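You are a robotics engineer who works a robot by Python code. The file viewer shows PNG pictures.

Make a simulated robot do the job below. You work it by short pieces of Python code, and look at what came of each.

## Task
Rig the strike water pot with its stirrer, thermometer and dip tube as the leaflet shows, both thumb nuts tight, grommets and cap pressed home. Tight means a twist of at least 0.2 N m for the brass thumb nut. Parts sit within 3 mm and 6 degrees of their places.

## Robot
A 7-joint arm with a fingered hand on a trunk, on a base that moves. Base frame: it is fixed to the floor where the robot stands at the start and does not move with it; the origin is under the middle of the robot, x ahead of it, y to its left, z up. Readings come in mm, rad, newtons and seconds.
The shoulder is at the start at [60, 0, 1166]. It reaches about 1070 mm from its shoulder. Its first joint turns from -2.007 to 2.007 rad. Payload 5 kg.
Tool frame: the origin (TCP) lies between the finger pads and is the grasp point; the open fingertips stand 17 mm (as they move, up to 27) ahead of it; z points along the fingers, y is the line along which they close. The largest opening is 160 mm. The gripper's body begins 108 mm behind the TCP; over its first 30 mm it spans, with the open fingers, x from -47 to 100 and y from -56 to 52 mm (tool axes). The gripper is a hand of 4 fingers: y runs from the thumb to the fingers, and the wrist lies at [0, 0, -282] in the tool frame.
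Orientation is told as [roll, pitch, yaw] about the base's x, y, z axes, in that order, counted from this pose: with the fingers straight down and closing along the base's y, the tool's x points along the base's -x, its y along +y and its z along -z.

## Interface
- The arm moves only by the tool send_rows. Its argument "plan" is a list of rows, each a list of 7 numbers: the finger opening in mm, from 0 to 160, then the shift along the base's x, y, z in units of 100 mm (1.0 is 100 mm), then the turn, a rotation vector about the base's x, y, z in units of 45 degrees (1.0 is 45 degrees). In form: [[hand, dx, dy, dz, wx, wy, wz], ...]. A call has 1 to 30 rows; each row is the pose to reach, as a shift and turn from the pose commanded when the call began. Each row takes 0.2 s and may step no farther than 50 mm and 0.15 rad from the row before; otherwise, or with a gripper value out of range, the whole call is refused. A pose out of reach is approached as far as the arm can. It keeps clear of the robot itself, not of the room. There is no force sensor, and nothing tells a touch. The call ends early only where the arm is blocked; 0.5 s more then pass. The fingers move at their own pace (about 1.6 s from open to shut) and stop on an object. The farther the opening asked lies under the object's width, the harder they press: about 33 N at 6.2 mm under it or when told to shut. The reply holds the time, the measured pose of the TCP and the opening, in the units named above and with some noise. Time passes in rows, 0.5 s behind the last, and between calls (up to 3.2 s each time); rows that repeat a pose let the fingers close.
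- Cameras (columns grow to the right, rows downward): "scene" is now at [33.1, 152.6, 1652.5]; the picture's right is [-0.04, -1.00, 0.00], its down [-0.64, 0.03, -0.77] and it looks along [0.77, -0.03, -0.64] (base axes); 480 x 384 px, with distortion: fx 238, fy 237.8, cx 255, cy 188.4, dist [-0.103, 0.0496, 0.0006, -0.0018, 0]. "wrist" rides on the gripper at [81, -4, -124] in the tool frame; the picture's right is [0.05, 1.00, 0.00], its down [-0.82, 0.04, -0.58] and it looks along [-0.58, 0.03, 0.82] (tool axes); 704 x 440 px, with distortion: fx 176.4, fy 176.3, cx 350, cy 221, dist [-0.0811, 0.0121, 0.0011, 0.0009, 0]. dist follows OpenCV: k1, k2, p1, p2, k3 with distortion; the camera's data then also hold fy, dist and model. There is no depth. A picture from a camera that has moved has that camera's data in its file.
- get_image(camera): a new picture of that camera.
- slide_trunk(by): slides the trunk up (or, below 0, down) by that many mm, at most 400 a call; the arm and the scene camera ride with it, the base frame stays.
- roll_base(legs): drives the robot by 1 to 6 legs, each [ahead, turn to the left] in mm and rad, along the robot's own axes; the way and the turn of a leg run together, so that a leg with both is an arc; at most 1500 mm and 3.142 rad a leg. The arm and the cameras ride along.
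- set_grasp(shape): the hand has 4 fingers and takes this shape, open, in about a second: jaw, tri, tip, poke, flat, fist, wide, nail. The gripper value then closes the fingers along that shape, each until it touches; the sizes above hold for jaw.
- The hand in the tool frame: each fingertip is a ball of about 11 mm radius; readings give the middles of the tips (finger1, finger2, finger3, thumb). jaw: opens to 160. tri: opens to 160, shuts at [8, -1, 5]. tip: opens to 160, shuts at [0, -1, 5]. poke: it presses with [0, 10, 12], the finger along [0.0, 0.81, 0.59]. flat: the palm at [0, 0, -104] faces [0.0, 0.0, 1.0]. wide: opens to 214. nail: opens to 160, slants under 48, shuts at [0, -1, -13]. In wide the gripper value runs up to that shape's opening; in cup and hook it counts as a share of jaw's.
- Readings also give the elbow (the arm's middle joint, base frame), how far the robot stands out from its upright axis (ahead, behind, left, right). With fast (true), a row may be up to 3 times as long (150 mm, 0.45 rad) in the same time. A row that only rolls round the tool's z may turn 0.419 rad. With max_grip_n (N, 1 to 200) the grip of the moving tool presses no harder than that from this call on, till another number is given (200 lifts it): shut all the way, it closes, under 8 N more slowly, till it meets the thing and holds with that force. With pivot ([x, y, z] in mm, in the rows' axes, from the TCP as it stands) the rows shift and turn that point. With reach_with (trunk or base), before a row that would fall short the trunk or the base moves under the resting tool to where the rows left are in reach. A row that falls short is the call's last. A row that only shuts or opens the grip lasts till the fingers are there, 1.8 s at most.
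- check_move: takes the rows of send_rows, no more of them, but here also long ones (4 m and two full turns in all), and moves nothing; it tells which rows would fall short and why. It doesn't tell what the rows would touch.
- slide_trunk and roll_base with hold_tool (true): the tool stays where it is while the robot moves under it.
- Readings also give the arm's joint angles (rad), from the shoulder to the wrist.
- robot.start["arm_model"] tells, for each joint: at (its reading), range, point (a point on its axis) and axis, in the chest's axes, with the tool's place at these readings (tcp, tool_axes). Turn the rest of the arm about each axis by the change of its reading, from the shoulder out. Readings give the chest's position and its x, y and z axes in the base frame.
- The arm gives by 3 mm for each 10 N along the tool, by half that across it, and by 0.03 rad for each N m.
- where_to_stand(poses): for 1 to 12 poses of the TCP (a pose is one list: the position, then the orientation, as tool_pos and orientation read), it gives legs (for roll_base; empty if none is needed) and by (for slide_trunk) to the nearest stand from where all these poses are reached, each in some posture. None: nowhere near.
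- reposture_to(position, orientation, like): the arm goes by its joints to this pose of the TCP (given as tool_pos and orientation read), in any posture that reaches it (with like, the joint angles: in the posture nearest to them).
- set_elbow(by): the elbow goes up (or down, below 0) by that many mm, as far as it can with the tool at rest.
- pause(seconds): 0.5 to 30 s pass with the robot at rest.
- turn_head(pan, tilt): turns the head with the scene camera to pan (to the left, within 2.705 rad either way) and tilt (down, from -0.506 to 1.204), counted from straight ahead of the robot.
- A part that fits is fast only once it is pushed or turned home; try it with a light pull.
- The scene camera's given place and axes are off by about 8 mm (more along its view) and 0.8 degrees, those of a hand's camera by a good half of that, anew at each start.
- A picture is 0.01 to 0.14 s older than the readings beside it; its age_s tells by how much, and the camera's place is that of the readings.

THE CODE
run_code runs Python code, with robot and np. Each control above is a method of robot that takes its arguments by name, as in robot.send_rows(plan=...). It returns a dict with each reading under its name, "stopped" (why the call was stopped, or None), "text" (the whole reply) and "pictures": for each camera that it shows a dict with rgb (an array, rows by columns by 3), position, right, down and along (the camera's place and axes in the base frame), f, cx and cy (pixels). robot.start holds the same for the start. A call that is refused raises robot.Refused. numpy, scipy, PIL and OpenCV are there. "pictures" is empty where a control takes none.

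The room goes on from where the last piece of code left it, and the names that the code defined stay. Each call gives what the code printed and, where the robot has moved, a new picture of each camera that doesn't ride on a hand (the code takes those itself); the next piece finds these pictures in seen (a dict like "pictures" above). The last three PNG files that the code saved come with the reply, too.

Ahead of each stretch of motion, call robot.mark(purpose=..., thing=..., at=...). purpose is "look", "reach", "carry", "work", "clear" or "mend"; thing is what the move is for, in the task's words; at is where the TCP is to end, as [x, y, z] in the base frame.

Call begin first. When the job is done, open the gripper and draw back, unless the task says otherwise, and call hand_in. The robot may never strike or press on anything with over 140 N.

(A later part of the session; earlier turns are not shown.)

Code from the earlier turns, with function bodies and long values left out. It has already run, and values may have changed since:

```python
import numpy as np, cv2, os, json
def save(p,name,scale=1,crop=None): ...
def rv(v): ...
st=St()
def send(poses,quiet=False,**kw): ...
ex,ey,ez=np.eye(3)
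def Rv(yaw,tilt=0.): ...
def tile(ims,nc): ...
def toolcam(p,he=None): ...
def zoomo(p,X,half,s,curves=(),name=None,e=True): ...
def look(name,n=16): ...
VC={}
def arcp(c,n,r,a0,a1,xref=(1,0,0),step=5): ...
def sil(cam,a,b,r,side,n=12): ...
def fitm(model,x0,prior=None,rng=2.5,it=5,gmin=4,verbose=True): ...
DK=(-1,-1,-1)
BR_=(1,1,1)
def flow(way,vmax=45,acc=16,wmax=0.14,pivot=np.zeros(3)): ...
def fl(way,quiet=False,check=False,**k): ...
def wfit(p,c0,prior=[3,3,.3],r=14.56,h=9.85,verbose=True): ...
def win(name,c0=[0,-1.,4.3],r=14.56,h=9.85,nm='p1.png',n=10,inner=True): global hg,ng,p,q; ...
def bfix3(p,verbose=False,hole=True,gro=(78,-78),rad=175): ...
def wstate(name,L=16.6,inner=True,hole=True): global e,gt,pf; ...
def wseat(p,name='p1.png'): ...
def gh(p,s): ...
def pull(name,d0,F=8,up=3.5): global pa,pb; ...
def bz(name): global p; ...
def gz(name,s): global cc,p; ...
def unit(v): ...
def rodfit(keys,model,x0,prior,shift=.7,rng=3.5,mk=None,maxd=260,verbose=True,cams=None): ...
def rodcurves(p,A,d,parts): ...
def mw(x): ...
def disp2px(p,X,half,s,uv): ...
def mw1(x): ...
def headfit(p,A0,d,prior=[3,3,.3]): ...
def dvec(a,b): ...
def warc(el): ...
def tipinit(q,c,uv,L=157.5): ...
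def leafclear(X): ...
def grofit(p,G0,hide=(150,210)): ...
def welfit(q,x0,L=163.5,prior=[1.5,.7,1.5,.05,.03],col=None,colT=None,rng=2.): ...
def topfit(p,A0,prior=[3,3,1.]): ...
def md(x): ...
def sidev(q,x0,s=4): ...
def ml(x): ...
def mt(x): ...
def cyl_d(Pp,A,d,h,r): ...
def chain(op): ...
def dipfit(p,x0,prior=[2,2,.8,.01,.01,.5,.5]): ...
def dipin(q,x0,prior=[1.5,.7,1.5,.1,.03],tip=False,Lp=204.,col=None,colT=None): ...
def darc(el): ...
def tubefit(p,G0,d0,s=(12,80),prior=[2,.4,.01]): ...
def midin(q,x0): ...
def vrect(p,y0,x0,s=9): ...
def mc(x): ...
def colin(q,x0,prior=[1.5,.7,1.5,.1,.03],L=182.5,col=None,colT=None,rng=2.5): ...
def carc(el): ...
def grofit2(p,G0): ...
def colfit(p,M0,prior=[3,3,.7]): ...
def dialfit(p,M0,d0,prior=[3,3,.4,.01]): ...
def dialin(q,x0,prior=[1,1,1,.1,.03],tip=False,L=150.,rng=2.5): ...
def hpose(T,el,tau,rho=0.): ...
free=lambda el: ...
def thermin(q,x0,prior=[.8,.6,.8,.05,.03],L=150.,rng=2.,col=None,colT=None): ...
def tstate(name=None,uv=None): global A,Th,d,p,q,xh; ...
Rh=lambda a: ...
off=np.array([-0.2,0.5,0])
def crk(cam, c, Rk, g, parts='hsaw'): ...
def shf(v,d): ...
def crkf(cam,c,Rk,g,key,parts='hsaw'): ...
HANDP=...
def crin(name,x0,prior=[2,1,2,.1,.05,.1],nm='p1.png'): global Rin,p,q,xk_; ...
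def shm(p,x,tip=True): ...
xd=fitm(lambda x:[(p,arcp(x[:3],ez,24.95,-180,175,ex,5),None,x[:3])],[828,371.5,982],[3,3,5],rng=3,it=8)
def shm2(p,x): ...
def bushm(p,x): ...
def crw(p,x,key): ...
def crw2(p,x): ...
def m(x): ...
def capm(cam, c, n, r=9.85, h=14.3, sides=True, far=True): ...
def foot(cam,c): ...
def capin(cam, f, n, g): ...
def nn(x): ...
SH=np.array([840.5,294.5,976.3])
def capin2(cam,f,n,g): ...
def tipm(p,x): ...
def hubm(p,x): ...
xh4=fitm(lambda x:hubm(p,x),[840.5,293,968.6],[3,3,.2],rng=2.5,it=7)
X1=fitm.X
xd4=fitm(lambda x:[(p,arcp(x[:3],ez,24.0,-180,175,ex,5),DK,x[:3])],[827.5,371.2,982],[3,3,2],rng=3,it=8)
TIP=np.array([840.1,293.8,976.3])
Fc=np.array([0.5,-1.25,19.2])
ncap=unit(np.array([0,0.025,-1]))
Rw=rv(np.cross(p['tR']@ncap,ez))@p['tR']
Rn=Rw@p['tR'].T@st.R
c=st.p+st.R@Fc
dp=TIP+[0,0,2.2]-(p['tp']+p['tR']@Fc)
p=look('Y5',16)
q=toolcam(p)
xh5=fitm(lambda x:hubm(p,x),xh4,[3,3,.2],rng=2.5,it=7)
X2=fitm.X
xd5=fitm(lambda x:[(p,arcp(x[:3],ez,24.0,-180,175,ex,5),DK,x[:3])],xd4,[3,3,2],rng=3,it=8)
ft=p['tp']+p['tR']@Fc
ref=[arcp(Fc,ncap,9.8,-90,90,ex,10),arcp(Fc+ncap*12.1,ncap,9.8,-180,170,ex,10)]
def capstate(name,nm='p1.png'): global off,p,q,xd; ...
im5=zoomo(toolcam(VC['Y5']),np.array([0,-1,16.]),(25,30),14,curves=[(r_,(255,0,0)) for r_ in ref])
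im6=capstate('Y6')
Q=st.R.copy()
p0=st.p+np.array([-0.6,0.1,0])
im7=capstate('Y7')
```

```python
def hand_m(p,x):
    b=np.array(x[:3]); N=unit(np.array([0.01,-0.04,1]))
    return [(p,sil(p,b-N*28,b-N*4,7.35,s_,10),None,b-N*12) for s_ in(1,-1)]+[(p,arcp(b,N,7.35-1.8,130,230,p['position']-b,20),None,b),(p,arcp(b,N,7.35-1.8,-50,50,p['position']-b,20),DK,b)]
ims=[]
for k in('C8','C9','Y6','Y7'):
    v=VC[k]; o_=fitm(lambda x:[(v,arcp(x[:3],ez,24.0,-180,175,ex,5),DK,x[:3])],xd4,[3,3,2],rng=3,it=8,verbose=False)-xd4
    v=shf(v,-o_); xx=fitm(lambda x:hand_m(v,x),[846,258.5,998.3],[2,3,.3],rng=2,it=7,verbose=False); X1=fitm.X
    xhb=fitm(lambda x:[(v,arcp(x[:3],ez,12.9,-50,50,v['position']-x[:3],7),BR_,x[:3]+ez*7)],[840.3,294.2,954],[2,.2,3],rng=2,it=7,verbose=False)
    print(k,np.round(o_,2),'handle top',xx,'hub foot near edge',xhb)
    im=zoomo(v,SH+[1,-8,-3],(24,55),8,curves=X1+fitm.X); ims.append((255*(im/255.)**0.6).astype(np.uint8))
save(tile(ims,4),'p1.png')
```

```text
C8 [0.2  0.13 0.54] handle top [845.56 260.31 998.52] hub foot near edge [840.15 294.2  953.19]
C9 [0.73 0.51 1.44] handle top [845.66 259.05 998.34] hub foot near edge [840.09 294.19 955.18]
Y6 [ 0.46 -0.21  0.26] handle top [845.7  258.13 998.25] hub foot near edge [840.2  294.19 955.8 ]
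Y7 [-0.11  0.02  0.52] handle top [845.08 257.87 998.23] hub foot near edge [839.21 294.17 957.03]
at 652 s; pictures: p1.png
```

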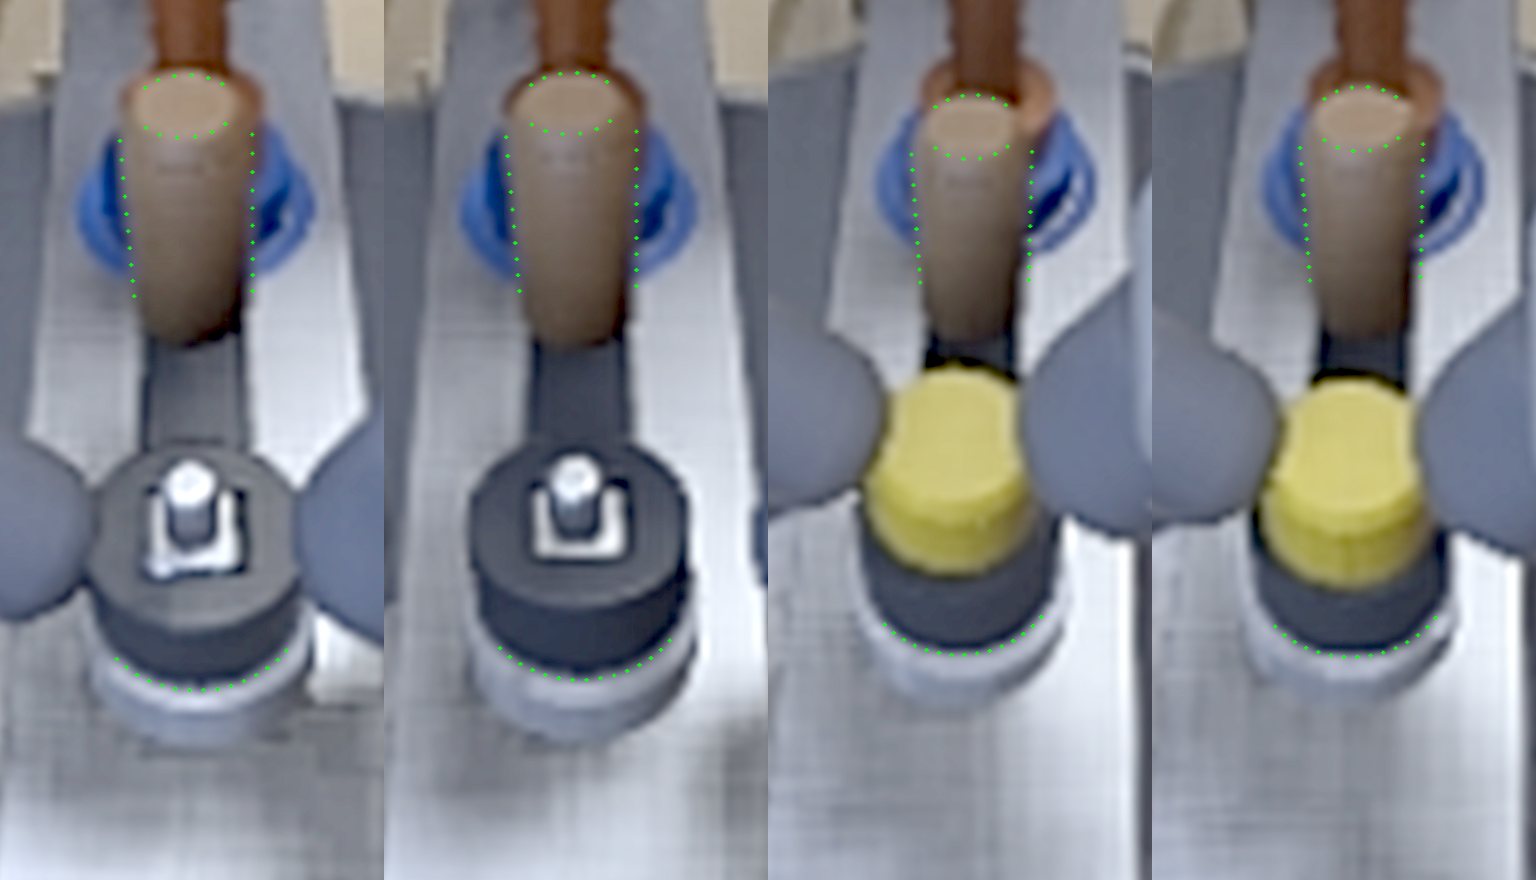

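```python
Q=st.R.copy(); p0=st.p+np.array([0.8,0.8,0])
send([(p0+[0,0,-z],Q,0) for z in(0,0,1.5,3,4.5,6,7)],max_grip_n=22); print(st.last['fingertips'])
im8=capstate('Y8'); save(np.hstack([im7,im8]),'p1.png')
def crstate(k):
    v=VC[k]; o_=fitm(lambda x:[(v,arcp(x[:3],ez,24.0,-180,175,ex,5),DK,x[:3])],xd4,[3,3,2],rng=3,it=8,verbose=False)-xd4
    v=shf(v,-o_); xx=fitm(lambda x:hand_m(v,x),[846,258.5,998.3],[2,3,.3],rng=2,it=7,verbose=False); X1=fitm.X
    xhb=fitm(lambda x:[(v,arcp(x[:3],ez,12.9,-50,50,v['position']-x[:3],7),BR_,x[:3]+ez*7)],[840.3,294.2,954],[2,.2,3],rng=2,it=7,verbose=False)
    print(k,np.round(o_,2),'handle top',xx,'hub foot near edge',xhb)
    im=zoomo(v,SH+[1,-8,-3],(24,55),8,curves=X1+fitm.X); return (255*(im/255.)**0.6).astype(np.uint8)
save(tile([crstate(k) for k in('Y6','Y7','Y8')],3),'p2.png')
```

```text
t 653.1 pos [841.9, 294.9, 986.8] ori [0.028, 0.005, -1.411] w 19.5 err [ 2.37  2.04 11.11] stopped None q [-1.025, 0.866, -0.733, 1.337, 0.218, 1.335, -0.398]
[[29.5, 94.0, 3.8], [-0.2, 15.9, 3.6], [-29.8, 94.3, 4.5], [0.1, -20.3, 3.0]]
Y8 tool [842.14 294.35 986.32] -cmd [ 2.61  1.5  10.62] rot err [ 0. -0.  0.] w 19.5
nominal foot-tip [ 1.29  0.68 -9.71]
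Y6 [ 0.46 -0.21  0.26] handle top [845.7  258.13 998.25] hub foot near edge [840.2  294.19 955.8 ]
Y7 [-0.11  0.02  0.52] handle top [845.08 257.87 998.23] hub foot near edge [839.21 294.17 957.03]
Y8 [-0.04  0.31  0.51] handle top [846.83 259.88 998.4 ] hub foot near edge [840.8  294.21 953.51]
at 653 s; pictures: scene, p1.png, p2.png
```

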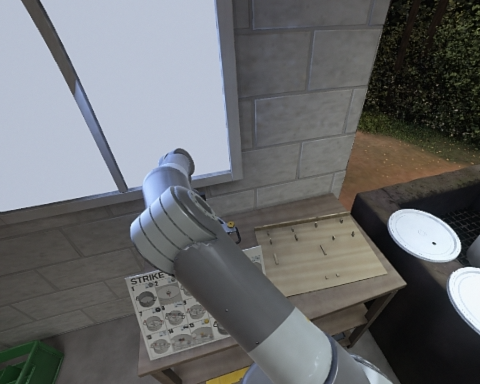

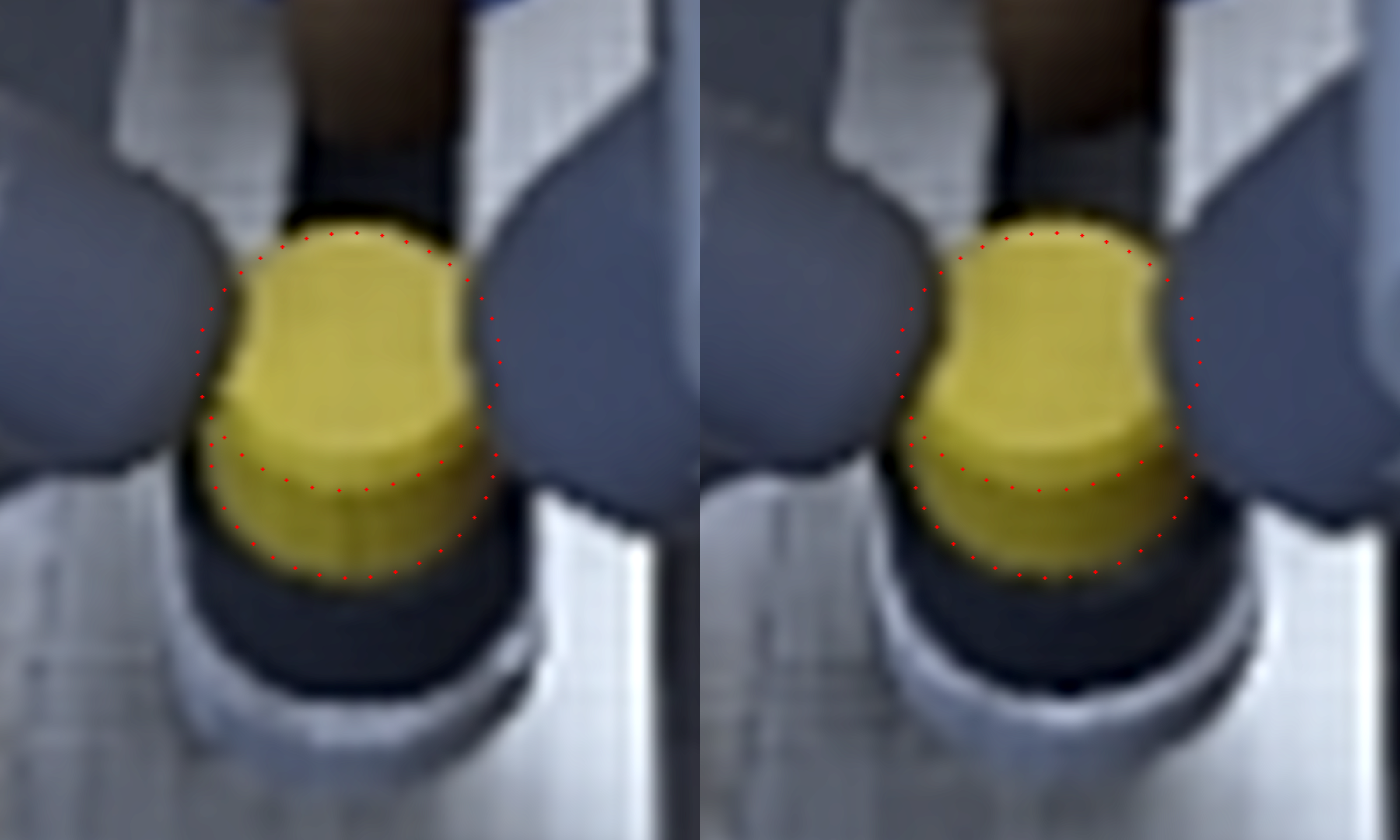

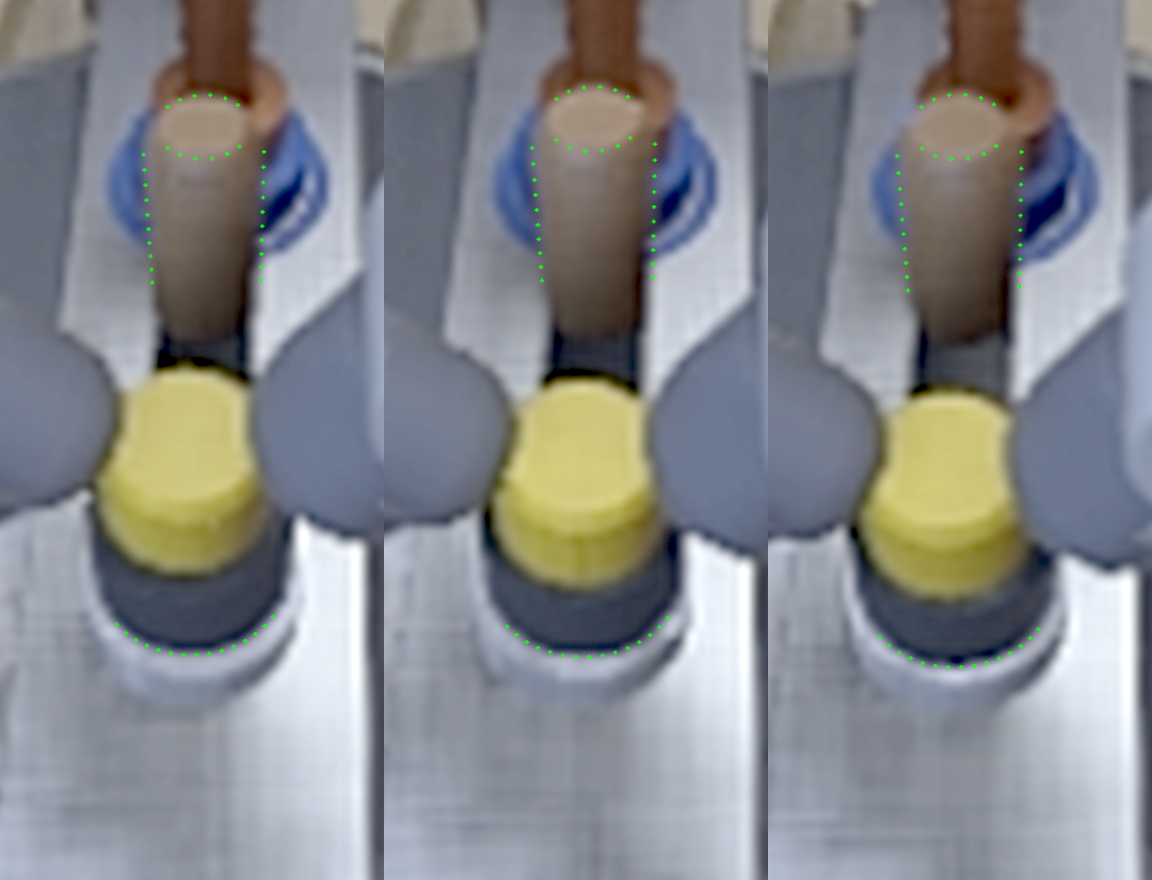

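```python
Q=st.R.copy(); p0=st.p+np.array([-0.7,-0.4,0])
send([(p0+[0,0,-z],Q,0) for z in(1.5,3,3.5)],max_grip_n=26); print(st.last['fingertips'])
im9=capstate('Y9'); save(np.hstack([im8,im9]),'p1.png')
save(tile([crstate(k) for k in('Y8','Y9')],3),'p2.png')
```

```text
t 654.0 pos [839.8, 293.6, 985.1] ori [0.031, 0.003, -1.412] w 20.1 err [ 0.97  1.14 12.91] stopped None q [-1.025, 0.866, -0.733, 1.342, 0.222, 1.326, -0.398]
[[29.5, 94.0, 3.8], [-0.2, 15.9, 3.6], [-29.8, 94.3, 4.5], [0.3, -18.4, 2.6]]
Y9 tool [841.08 293.01 985.13] -cmd [ 2.25  0.55 12.94] rot err [ 0.   -0.01  0.  ] w 20.1
nominal foot-tip [  0.57  -0.22 -11.21]
Y8 [-0.04  0.31  0.51] handle top [846.83 259.88 998.4 ] hub foot near edge [840.8  294.21 953.51]
Y9 [-0.33 -0.12  0.82] handle top [846.78 259.81 998.3 ] hub foot near edge [840.6  294.21 954.07]
at 654 s; pictures: scene, p1.png, p2.png
```

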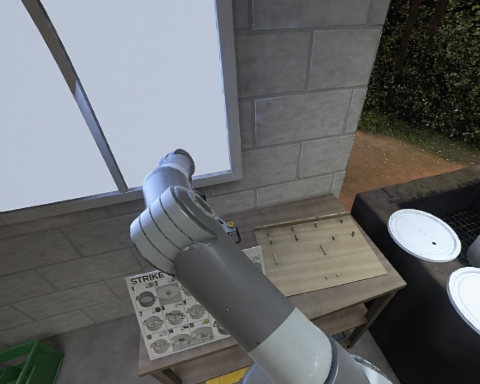

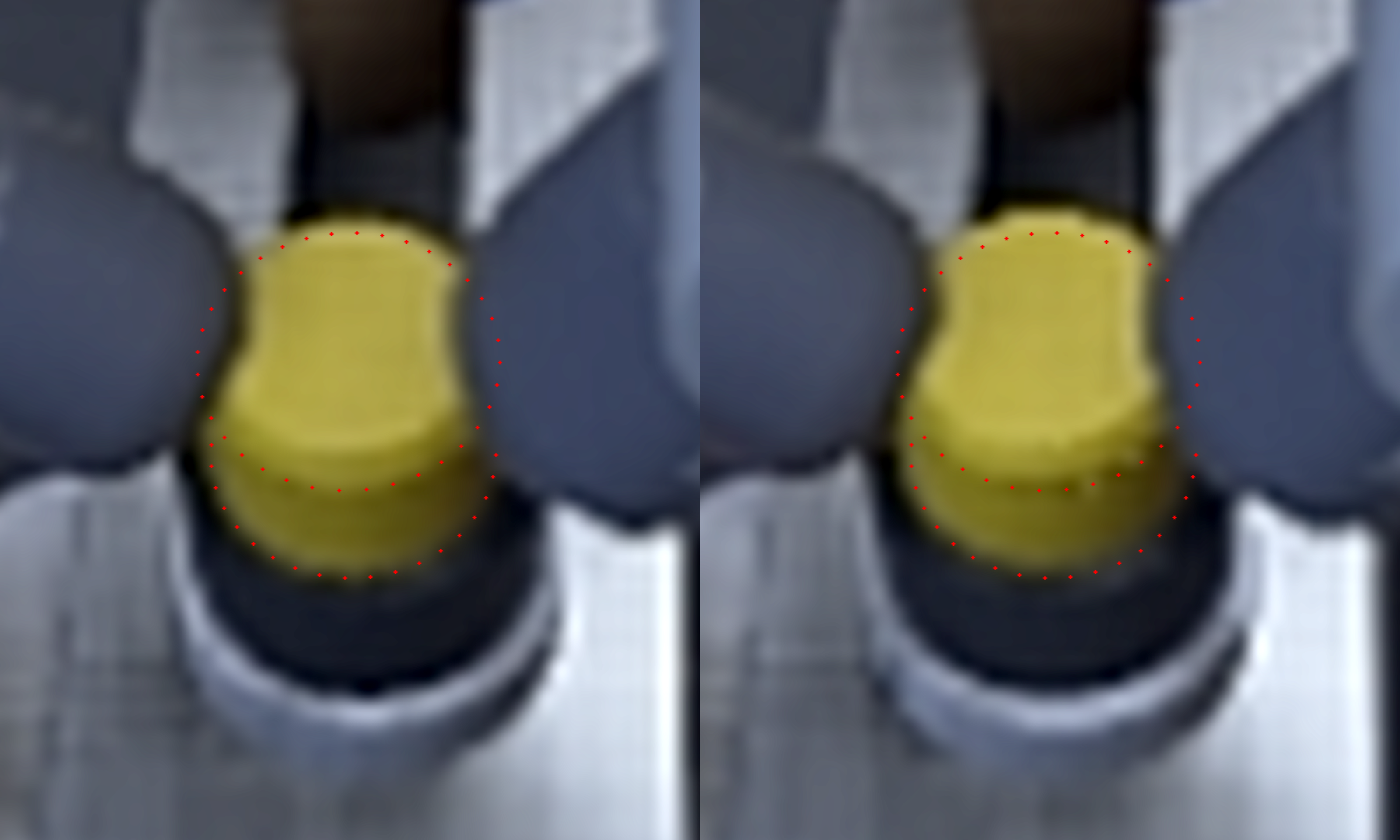

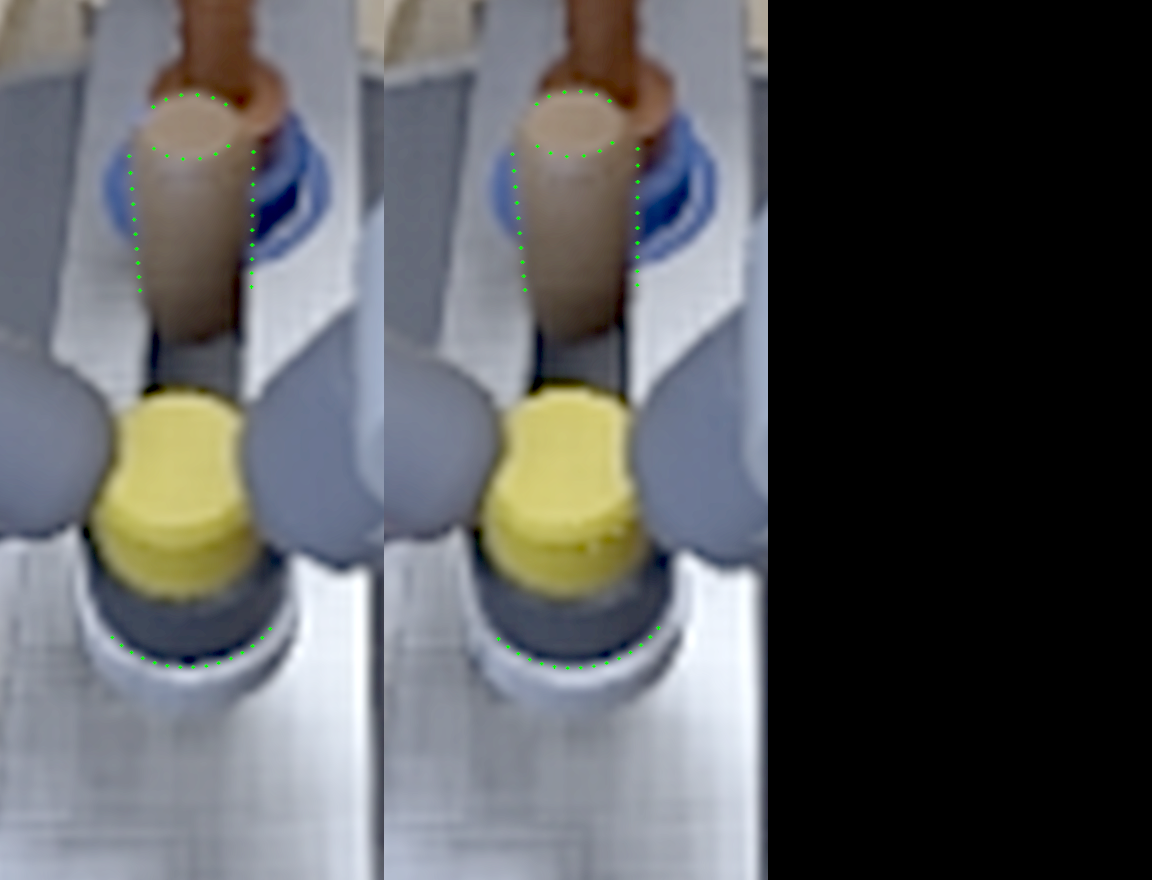

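```python
Q=st.R.copy(); p0=st.p+np.array([0,0.2,0])
send([(p0+[0,0,z],Q,0) for z in(4,8,11)])
send([(st.p.copy(),Q,0)]*2,max_grip_n=2); print(st.last['fingertips'])
im10=capstate('Y10'); save(np.hstack([im9,im10]),'p1.png')
save(tile([crstate(k) for k in('Y9','Y10')],2),'p2.png')
```

```text
t 654.8 pos [840.3, 293.8, 987.9] ori [0.026, 0.0, -1.412] w 19.7 err [1.47 1.14 4.71] stopped None q [-1.026, 0.86, -0.731, 1.342, 0.211, 1.337, -0.398]
t 655.7 pos [840.1, 293.8, 987.8] ori [0.026, 0.0, -1.412] w 19.4 err [1.27 1.14 4.61] stopped None q [-1.026, 0.86, -0.731, 1.342, 0.213, 1.337, -0.396]
[[30.1, 97.0, 3.7], [-0.1, 17.5, 5.2], [-30.1, 96.6, 4.4], [0.3, -19.6, 2.7]]
Y10 tool [840.62 293.37 987.37] -cmd [1.79 0.71 4.18] rot err [-0.  0.  0.] w 19.4
nominal foot-tip [-0.17  0.22 -8.54]
Y9 [-0.33 -0.12  0.82] handle top [846.78 259.81 998.3 ] hub foot near edge [840.6  294.21 954.07]
Y10 [-0.15 -0.25  0.39] handle top [846.81 259.61 998.23] hub foot near edge [840.1  294.21 954.26]
at 656 s; pictures: scene, p1.png, p2.png
```

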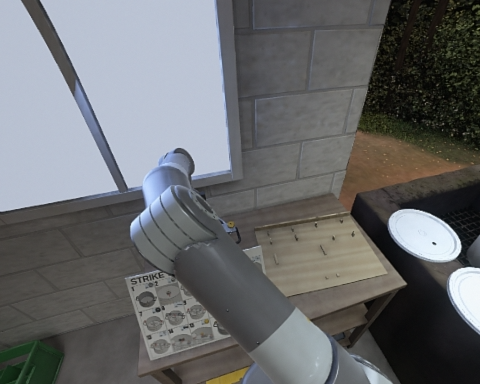

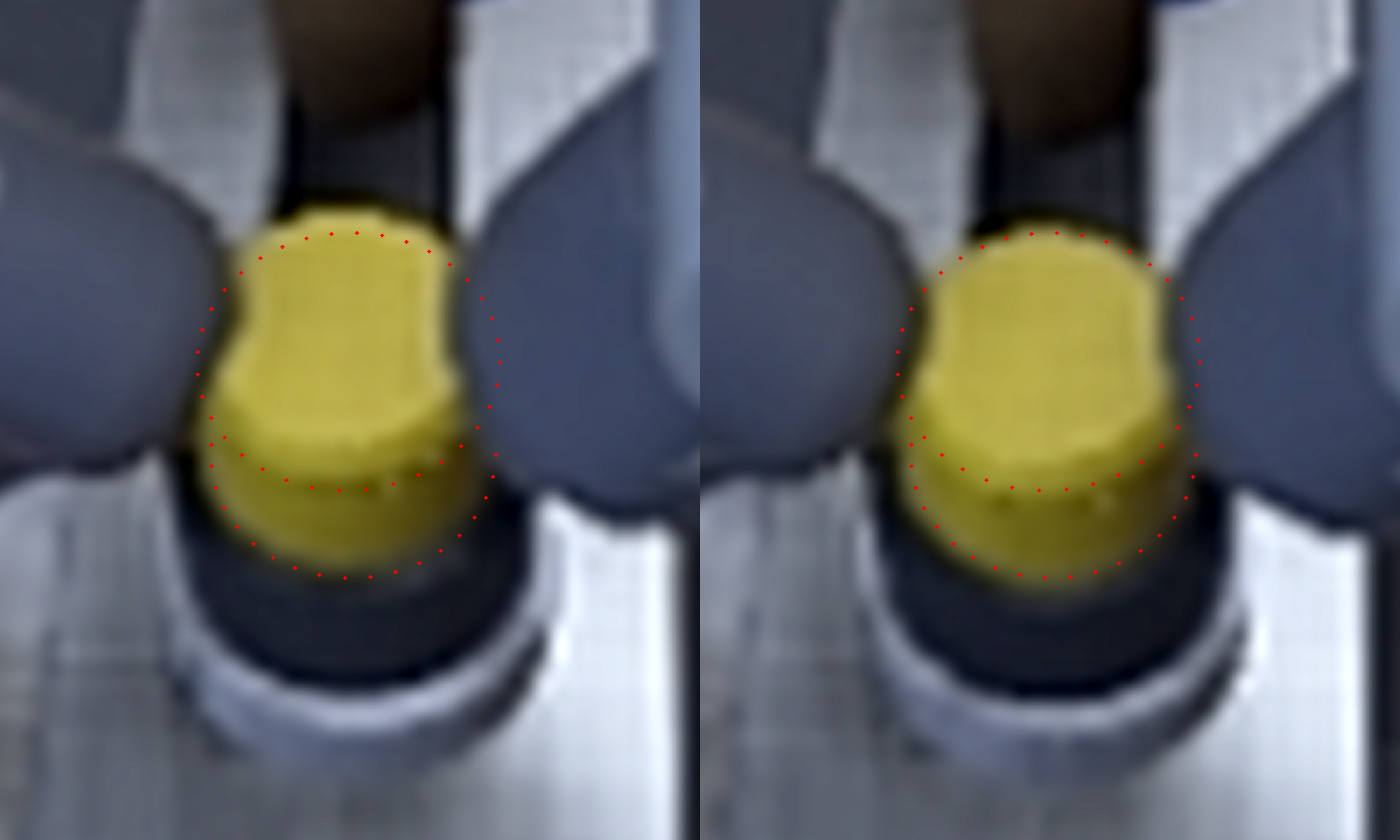

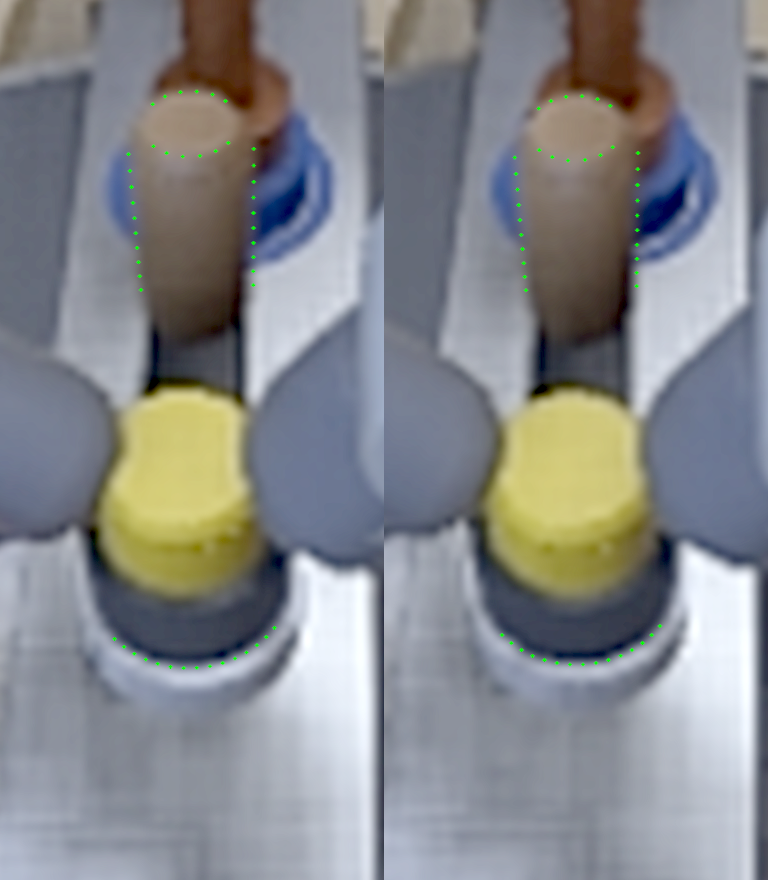

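```python
Q=st.R.copy(); p0=st.p.copy()
send([(p0+[0,0,z],Q,0) for z in(2,4,5.5,6.5)]); print(st.last['fingertips'])
im11=capstate('Y11'); save(np.hstack([im10,im11]),'p1.png')
save(tile([crstate(k) for k in('Y10','Y11')],2),'p2.png')
```

```text
t 656.9 pos [840.9, 292.8, 991.3] ori [0.025, 0.0, -1.413] w 17.4 err [2.07 0.14 1.61] stopped None q [-1.025, 0.857, -0.733, 1.335, 0.202, 1.349, -0.398]
[[30.1, 114.4, -5.9], [0.3, 17.6, 5.9], [-29.2, 113.7, -7.3], [0.0, -19.8, 4.2]]
Y11 tool [841.19 292.78 991.28] -cmd [2.36 0.12 1.59] rot err [-0.  0.  0.] w 17.4
nominal foot-tip [ 0.51  0.33 -4.73]
Y10 [-0.15 -0.25  0.39] handle top [846.81 259.61 998.23] hub foot near edge [840.1  294.21 954.26]
Y11 [-0.27 -0.98  0.49] handle top [846.58 259.72 998.36] hub foot near edge [840.33 294.21 954.16]
at 657 s; pictures: scene, p1.png, p2.png
```

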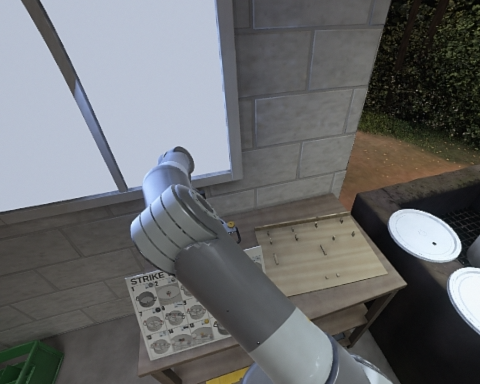

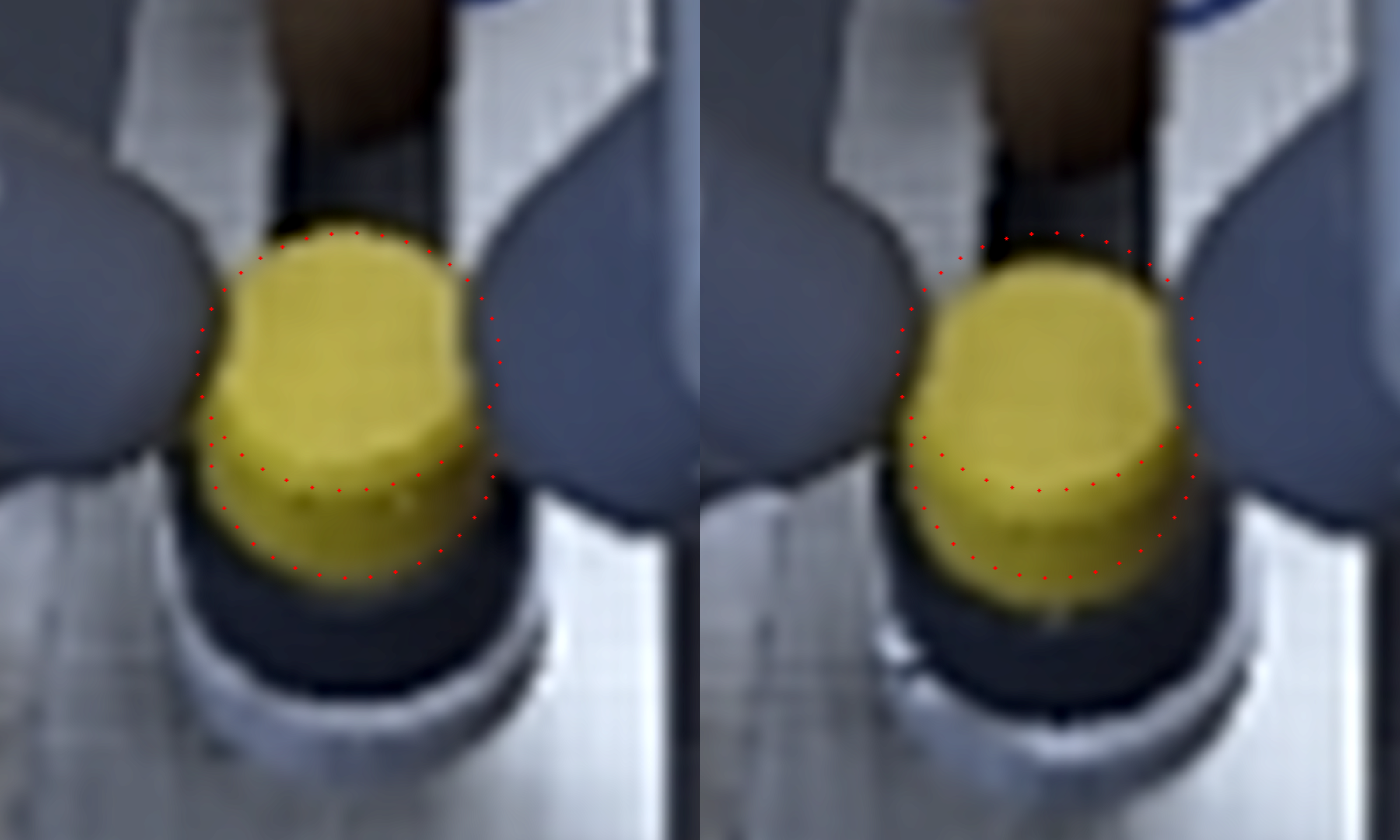

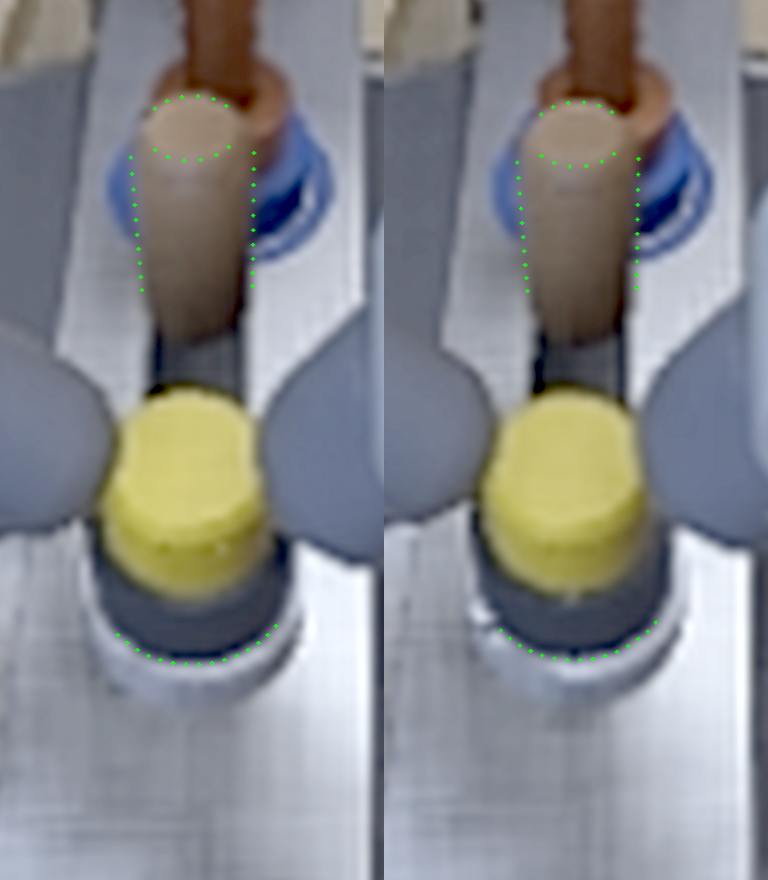

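```python
print(st.p,st.last['clock'],st.last['width'])
robot.mark(purpose='clear',thing='yellow cap',at=[841,293,1000])
Q=st.R.copy(); p0=st.p.copy()
send([(p0+[0,0,z],Q,38) for z in(1,3,6)],max_grip_n=10); print(st.last['fingertips'])
im12=capstate('Y12')
save(tile([crstate(k) for k in('Y6','Y9','Y11','Y12')],4),'p2.png'); save(np.hstack([im11,im12]),'p1.png')
```

```text
[838.83 292.66 989.69] 656.9 17.4
t 658.0 pos [840.0, 294.8, 997.4] ori [0.025, 0.0, -1.413] w 37.4 err [1.17 2.14 1.71] stopped None q [-1.026, 0.848, -0.735, 1.335, 0.194, 1.358, -0.398]
[[30.2, 123.0, -12.9], [0.3, 29.0, 5.7], [-30.0, 123.7, -12.6], [-0.4, -30.6, 3.8]]
Y12 tool [840.72 293.63 996.8 ] -cmd [1.89 0.98 1.11] rot err [-0.  0.  0.] w 37.4
nominal foot-tip [-0.16 -0.11  1.02]
Y6 [ 0.46 -0.21  0.26] handle top [845.7  258.13 998.25] hub foot near edge [840.2  294.19 955.8 ]
Y9 [-0.33 -0.12  0.82] handle top [846.78 259.81 998.3 ] hub foot near edge [840.6  294.21 954.07]
Y11 [-0.27 -0.98  0.49] handle top [846.58 259.72 998.36] hub foot near edge [840.33 294.21 954.16]
Y12 [-0.07  0.32  0.26] handle top [846.66 259.6  998.42] hub foot near edge [840.37 294.19 954.4 ]
at 658 s; pictures: scene, p2.png, p1.png
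```

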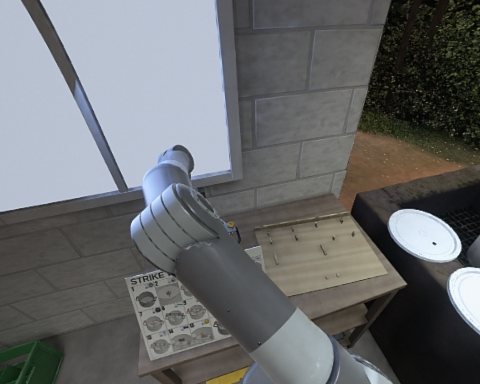

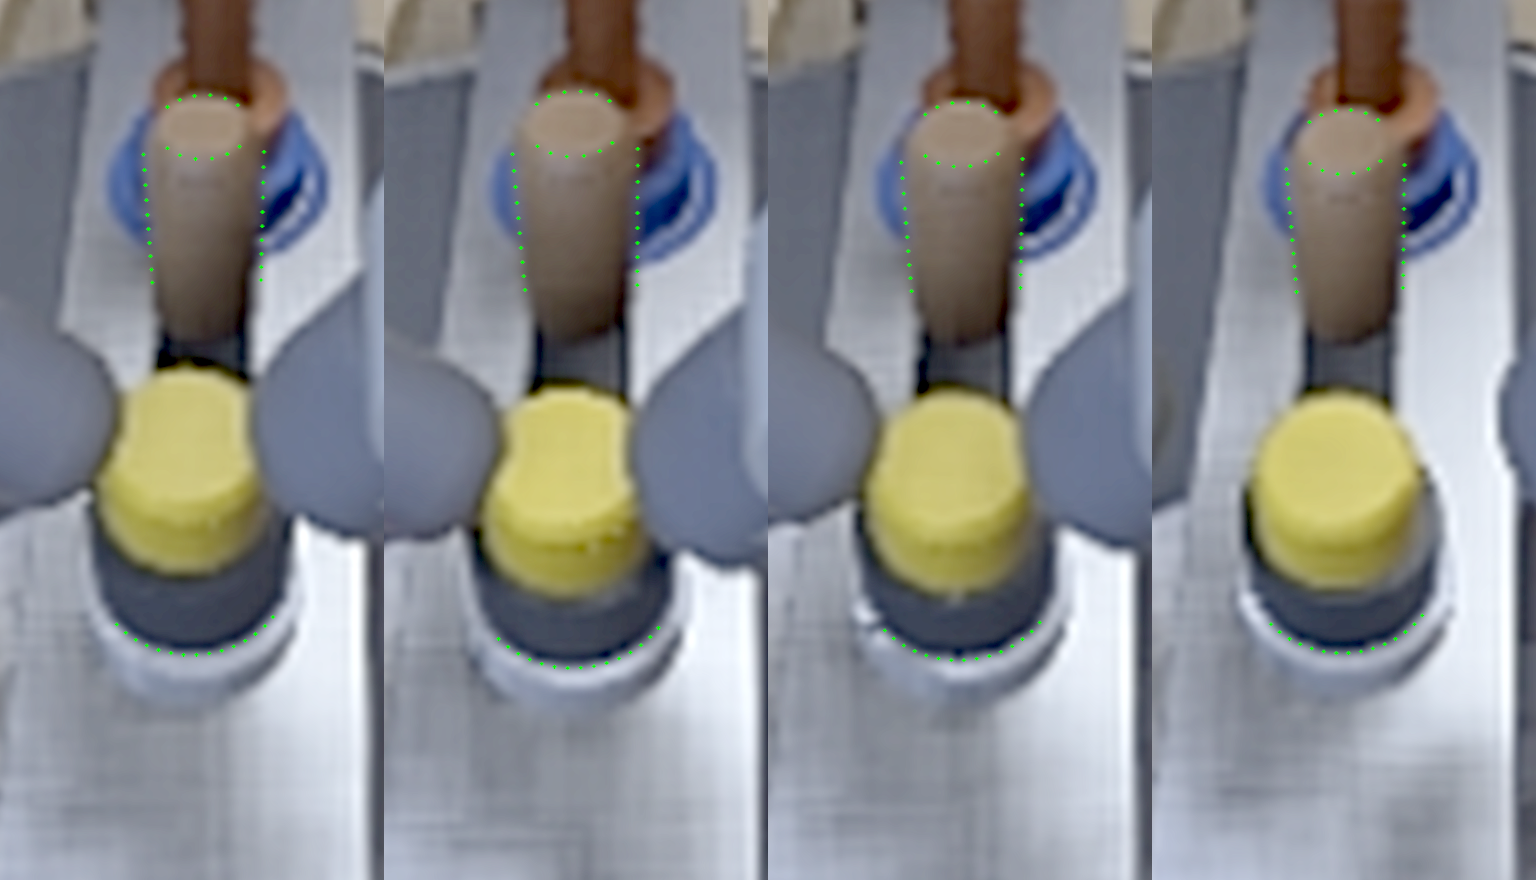

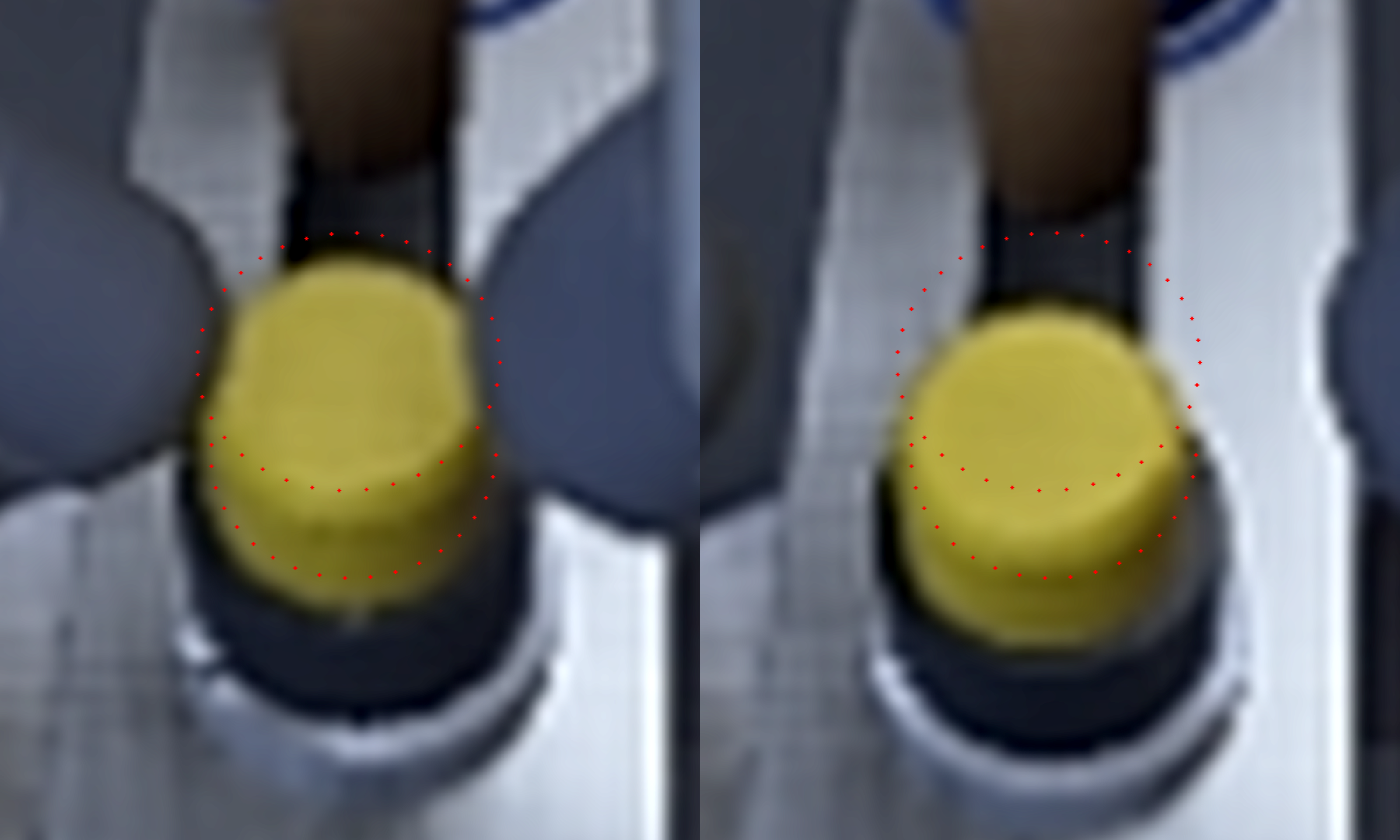

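```python
end=np.array([760,330,1130.])
robot.mark(purpose='clear',thing='yellow cap',at=end.tolist())
Q=st.R.copy()
way=[(st.p+[-3,2,55],Q,60),(end,Rv(-1.3),110)]
rows=flow(way,vmax=40,acc=12); print([round(leafclear(r_+HANDP@Q_.T)) for r_,Q_,g in rows])
fl(way,vmax=40,acc=12,check=True)
p=look('F1',24)
save(p['rgb'][::-1,::-1],'p1.png',2)
zoomo(p,np.array([838,305,920.]),(85,110),6,name='p2.png')
```

```text
[87, 100, 117, 114, 110, 109, 109]
t 659.9 pos [761.8, 332.3, 1132.8] ori [0.0, -0.003, -1.304] w 105.6 err [1.8 2.3 2.8] stopped None q [-1.201, 0.62, -0.782, 1.346, -0.049, 1.611, -0.424]
F1 tool [ 761.93  331.75 1132.02] -cmd [1.93 1.75 2.02] rot err [-0. -0. -0.] w 105.6
at 660 s; pictures: scene, p1.png, p2.png
```

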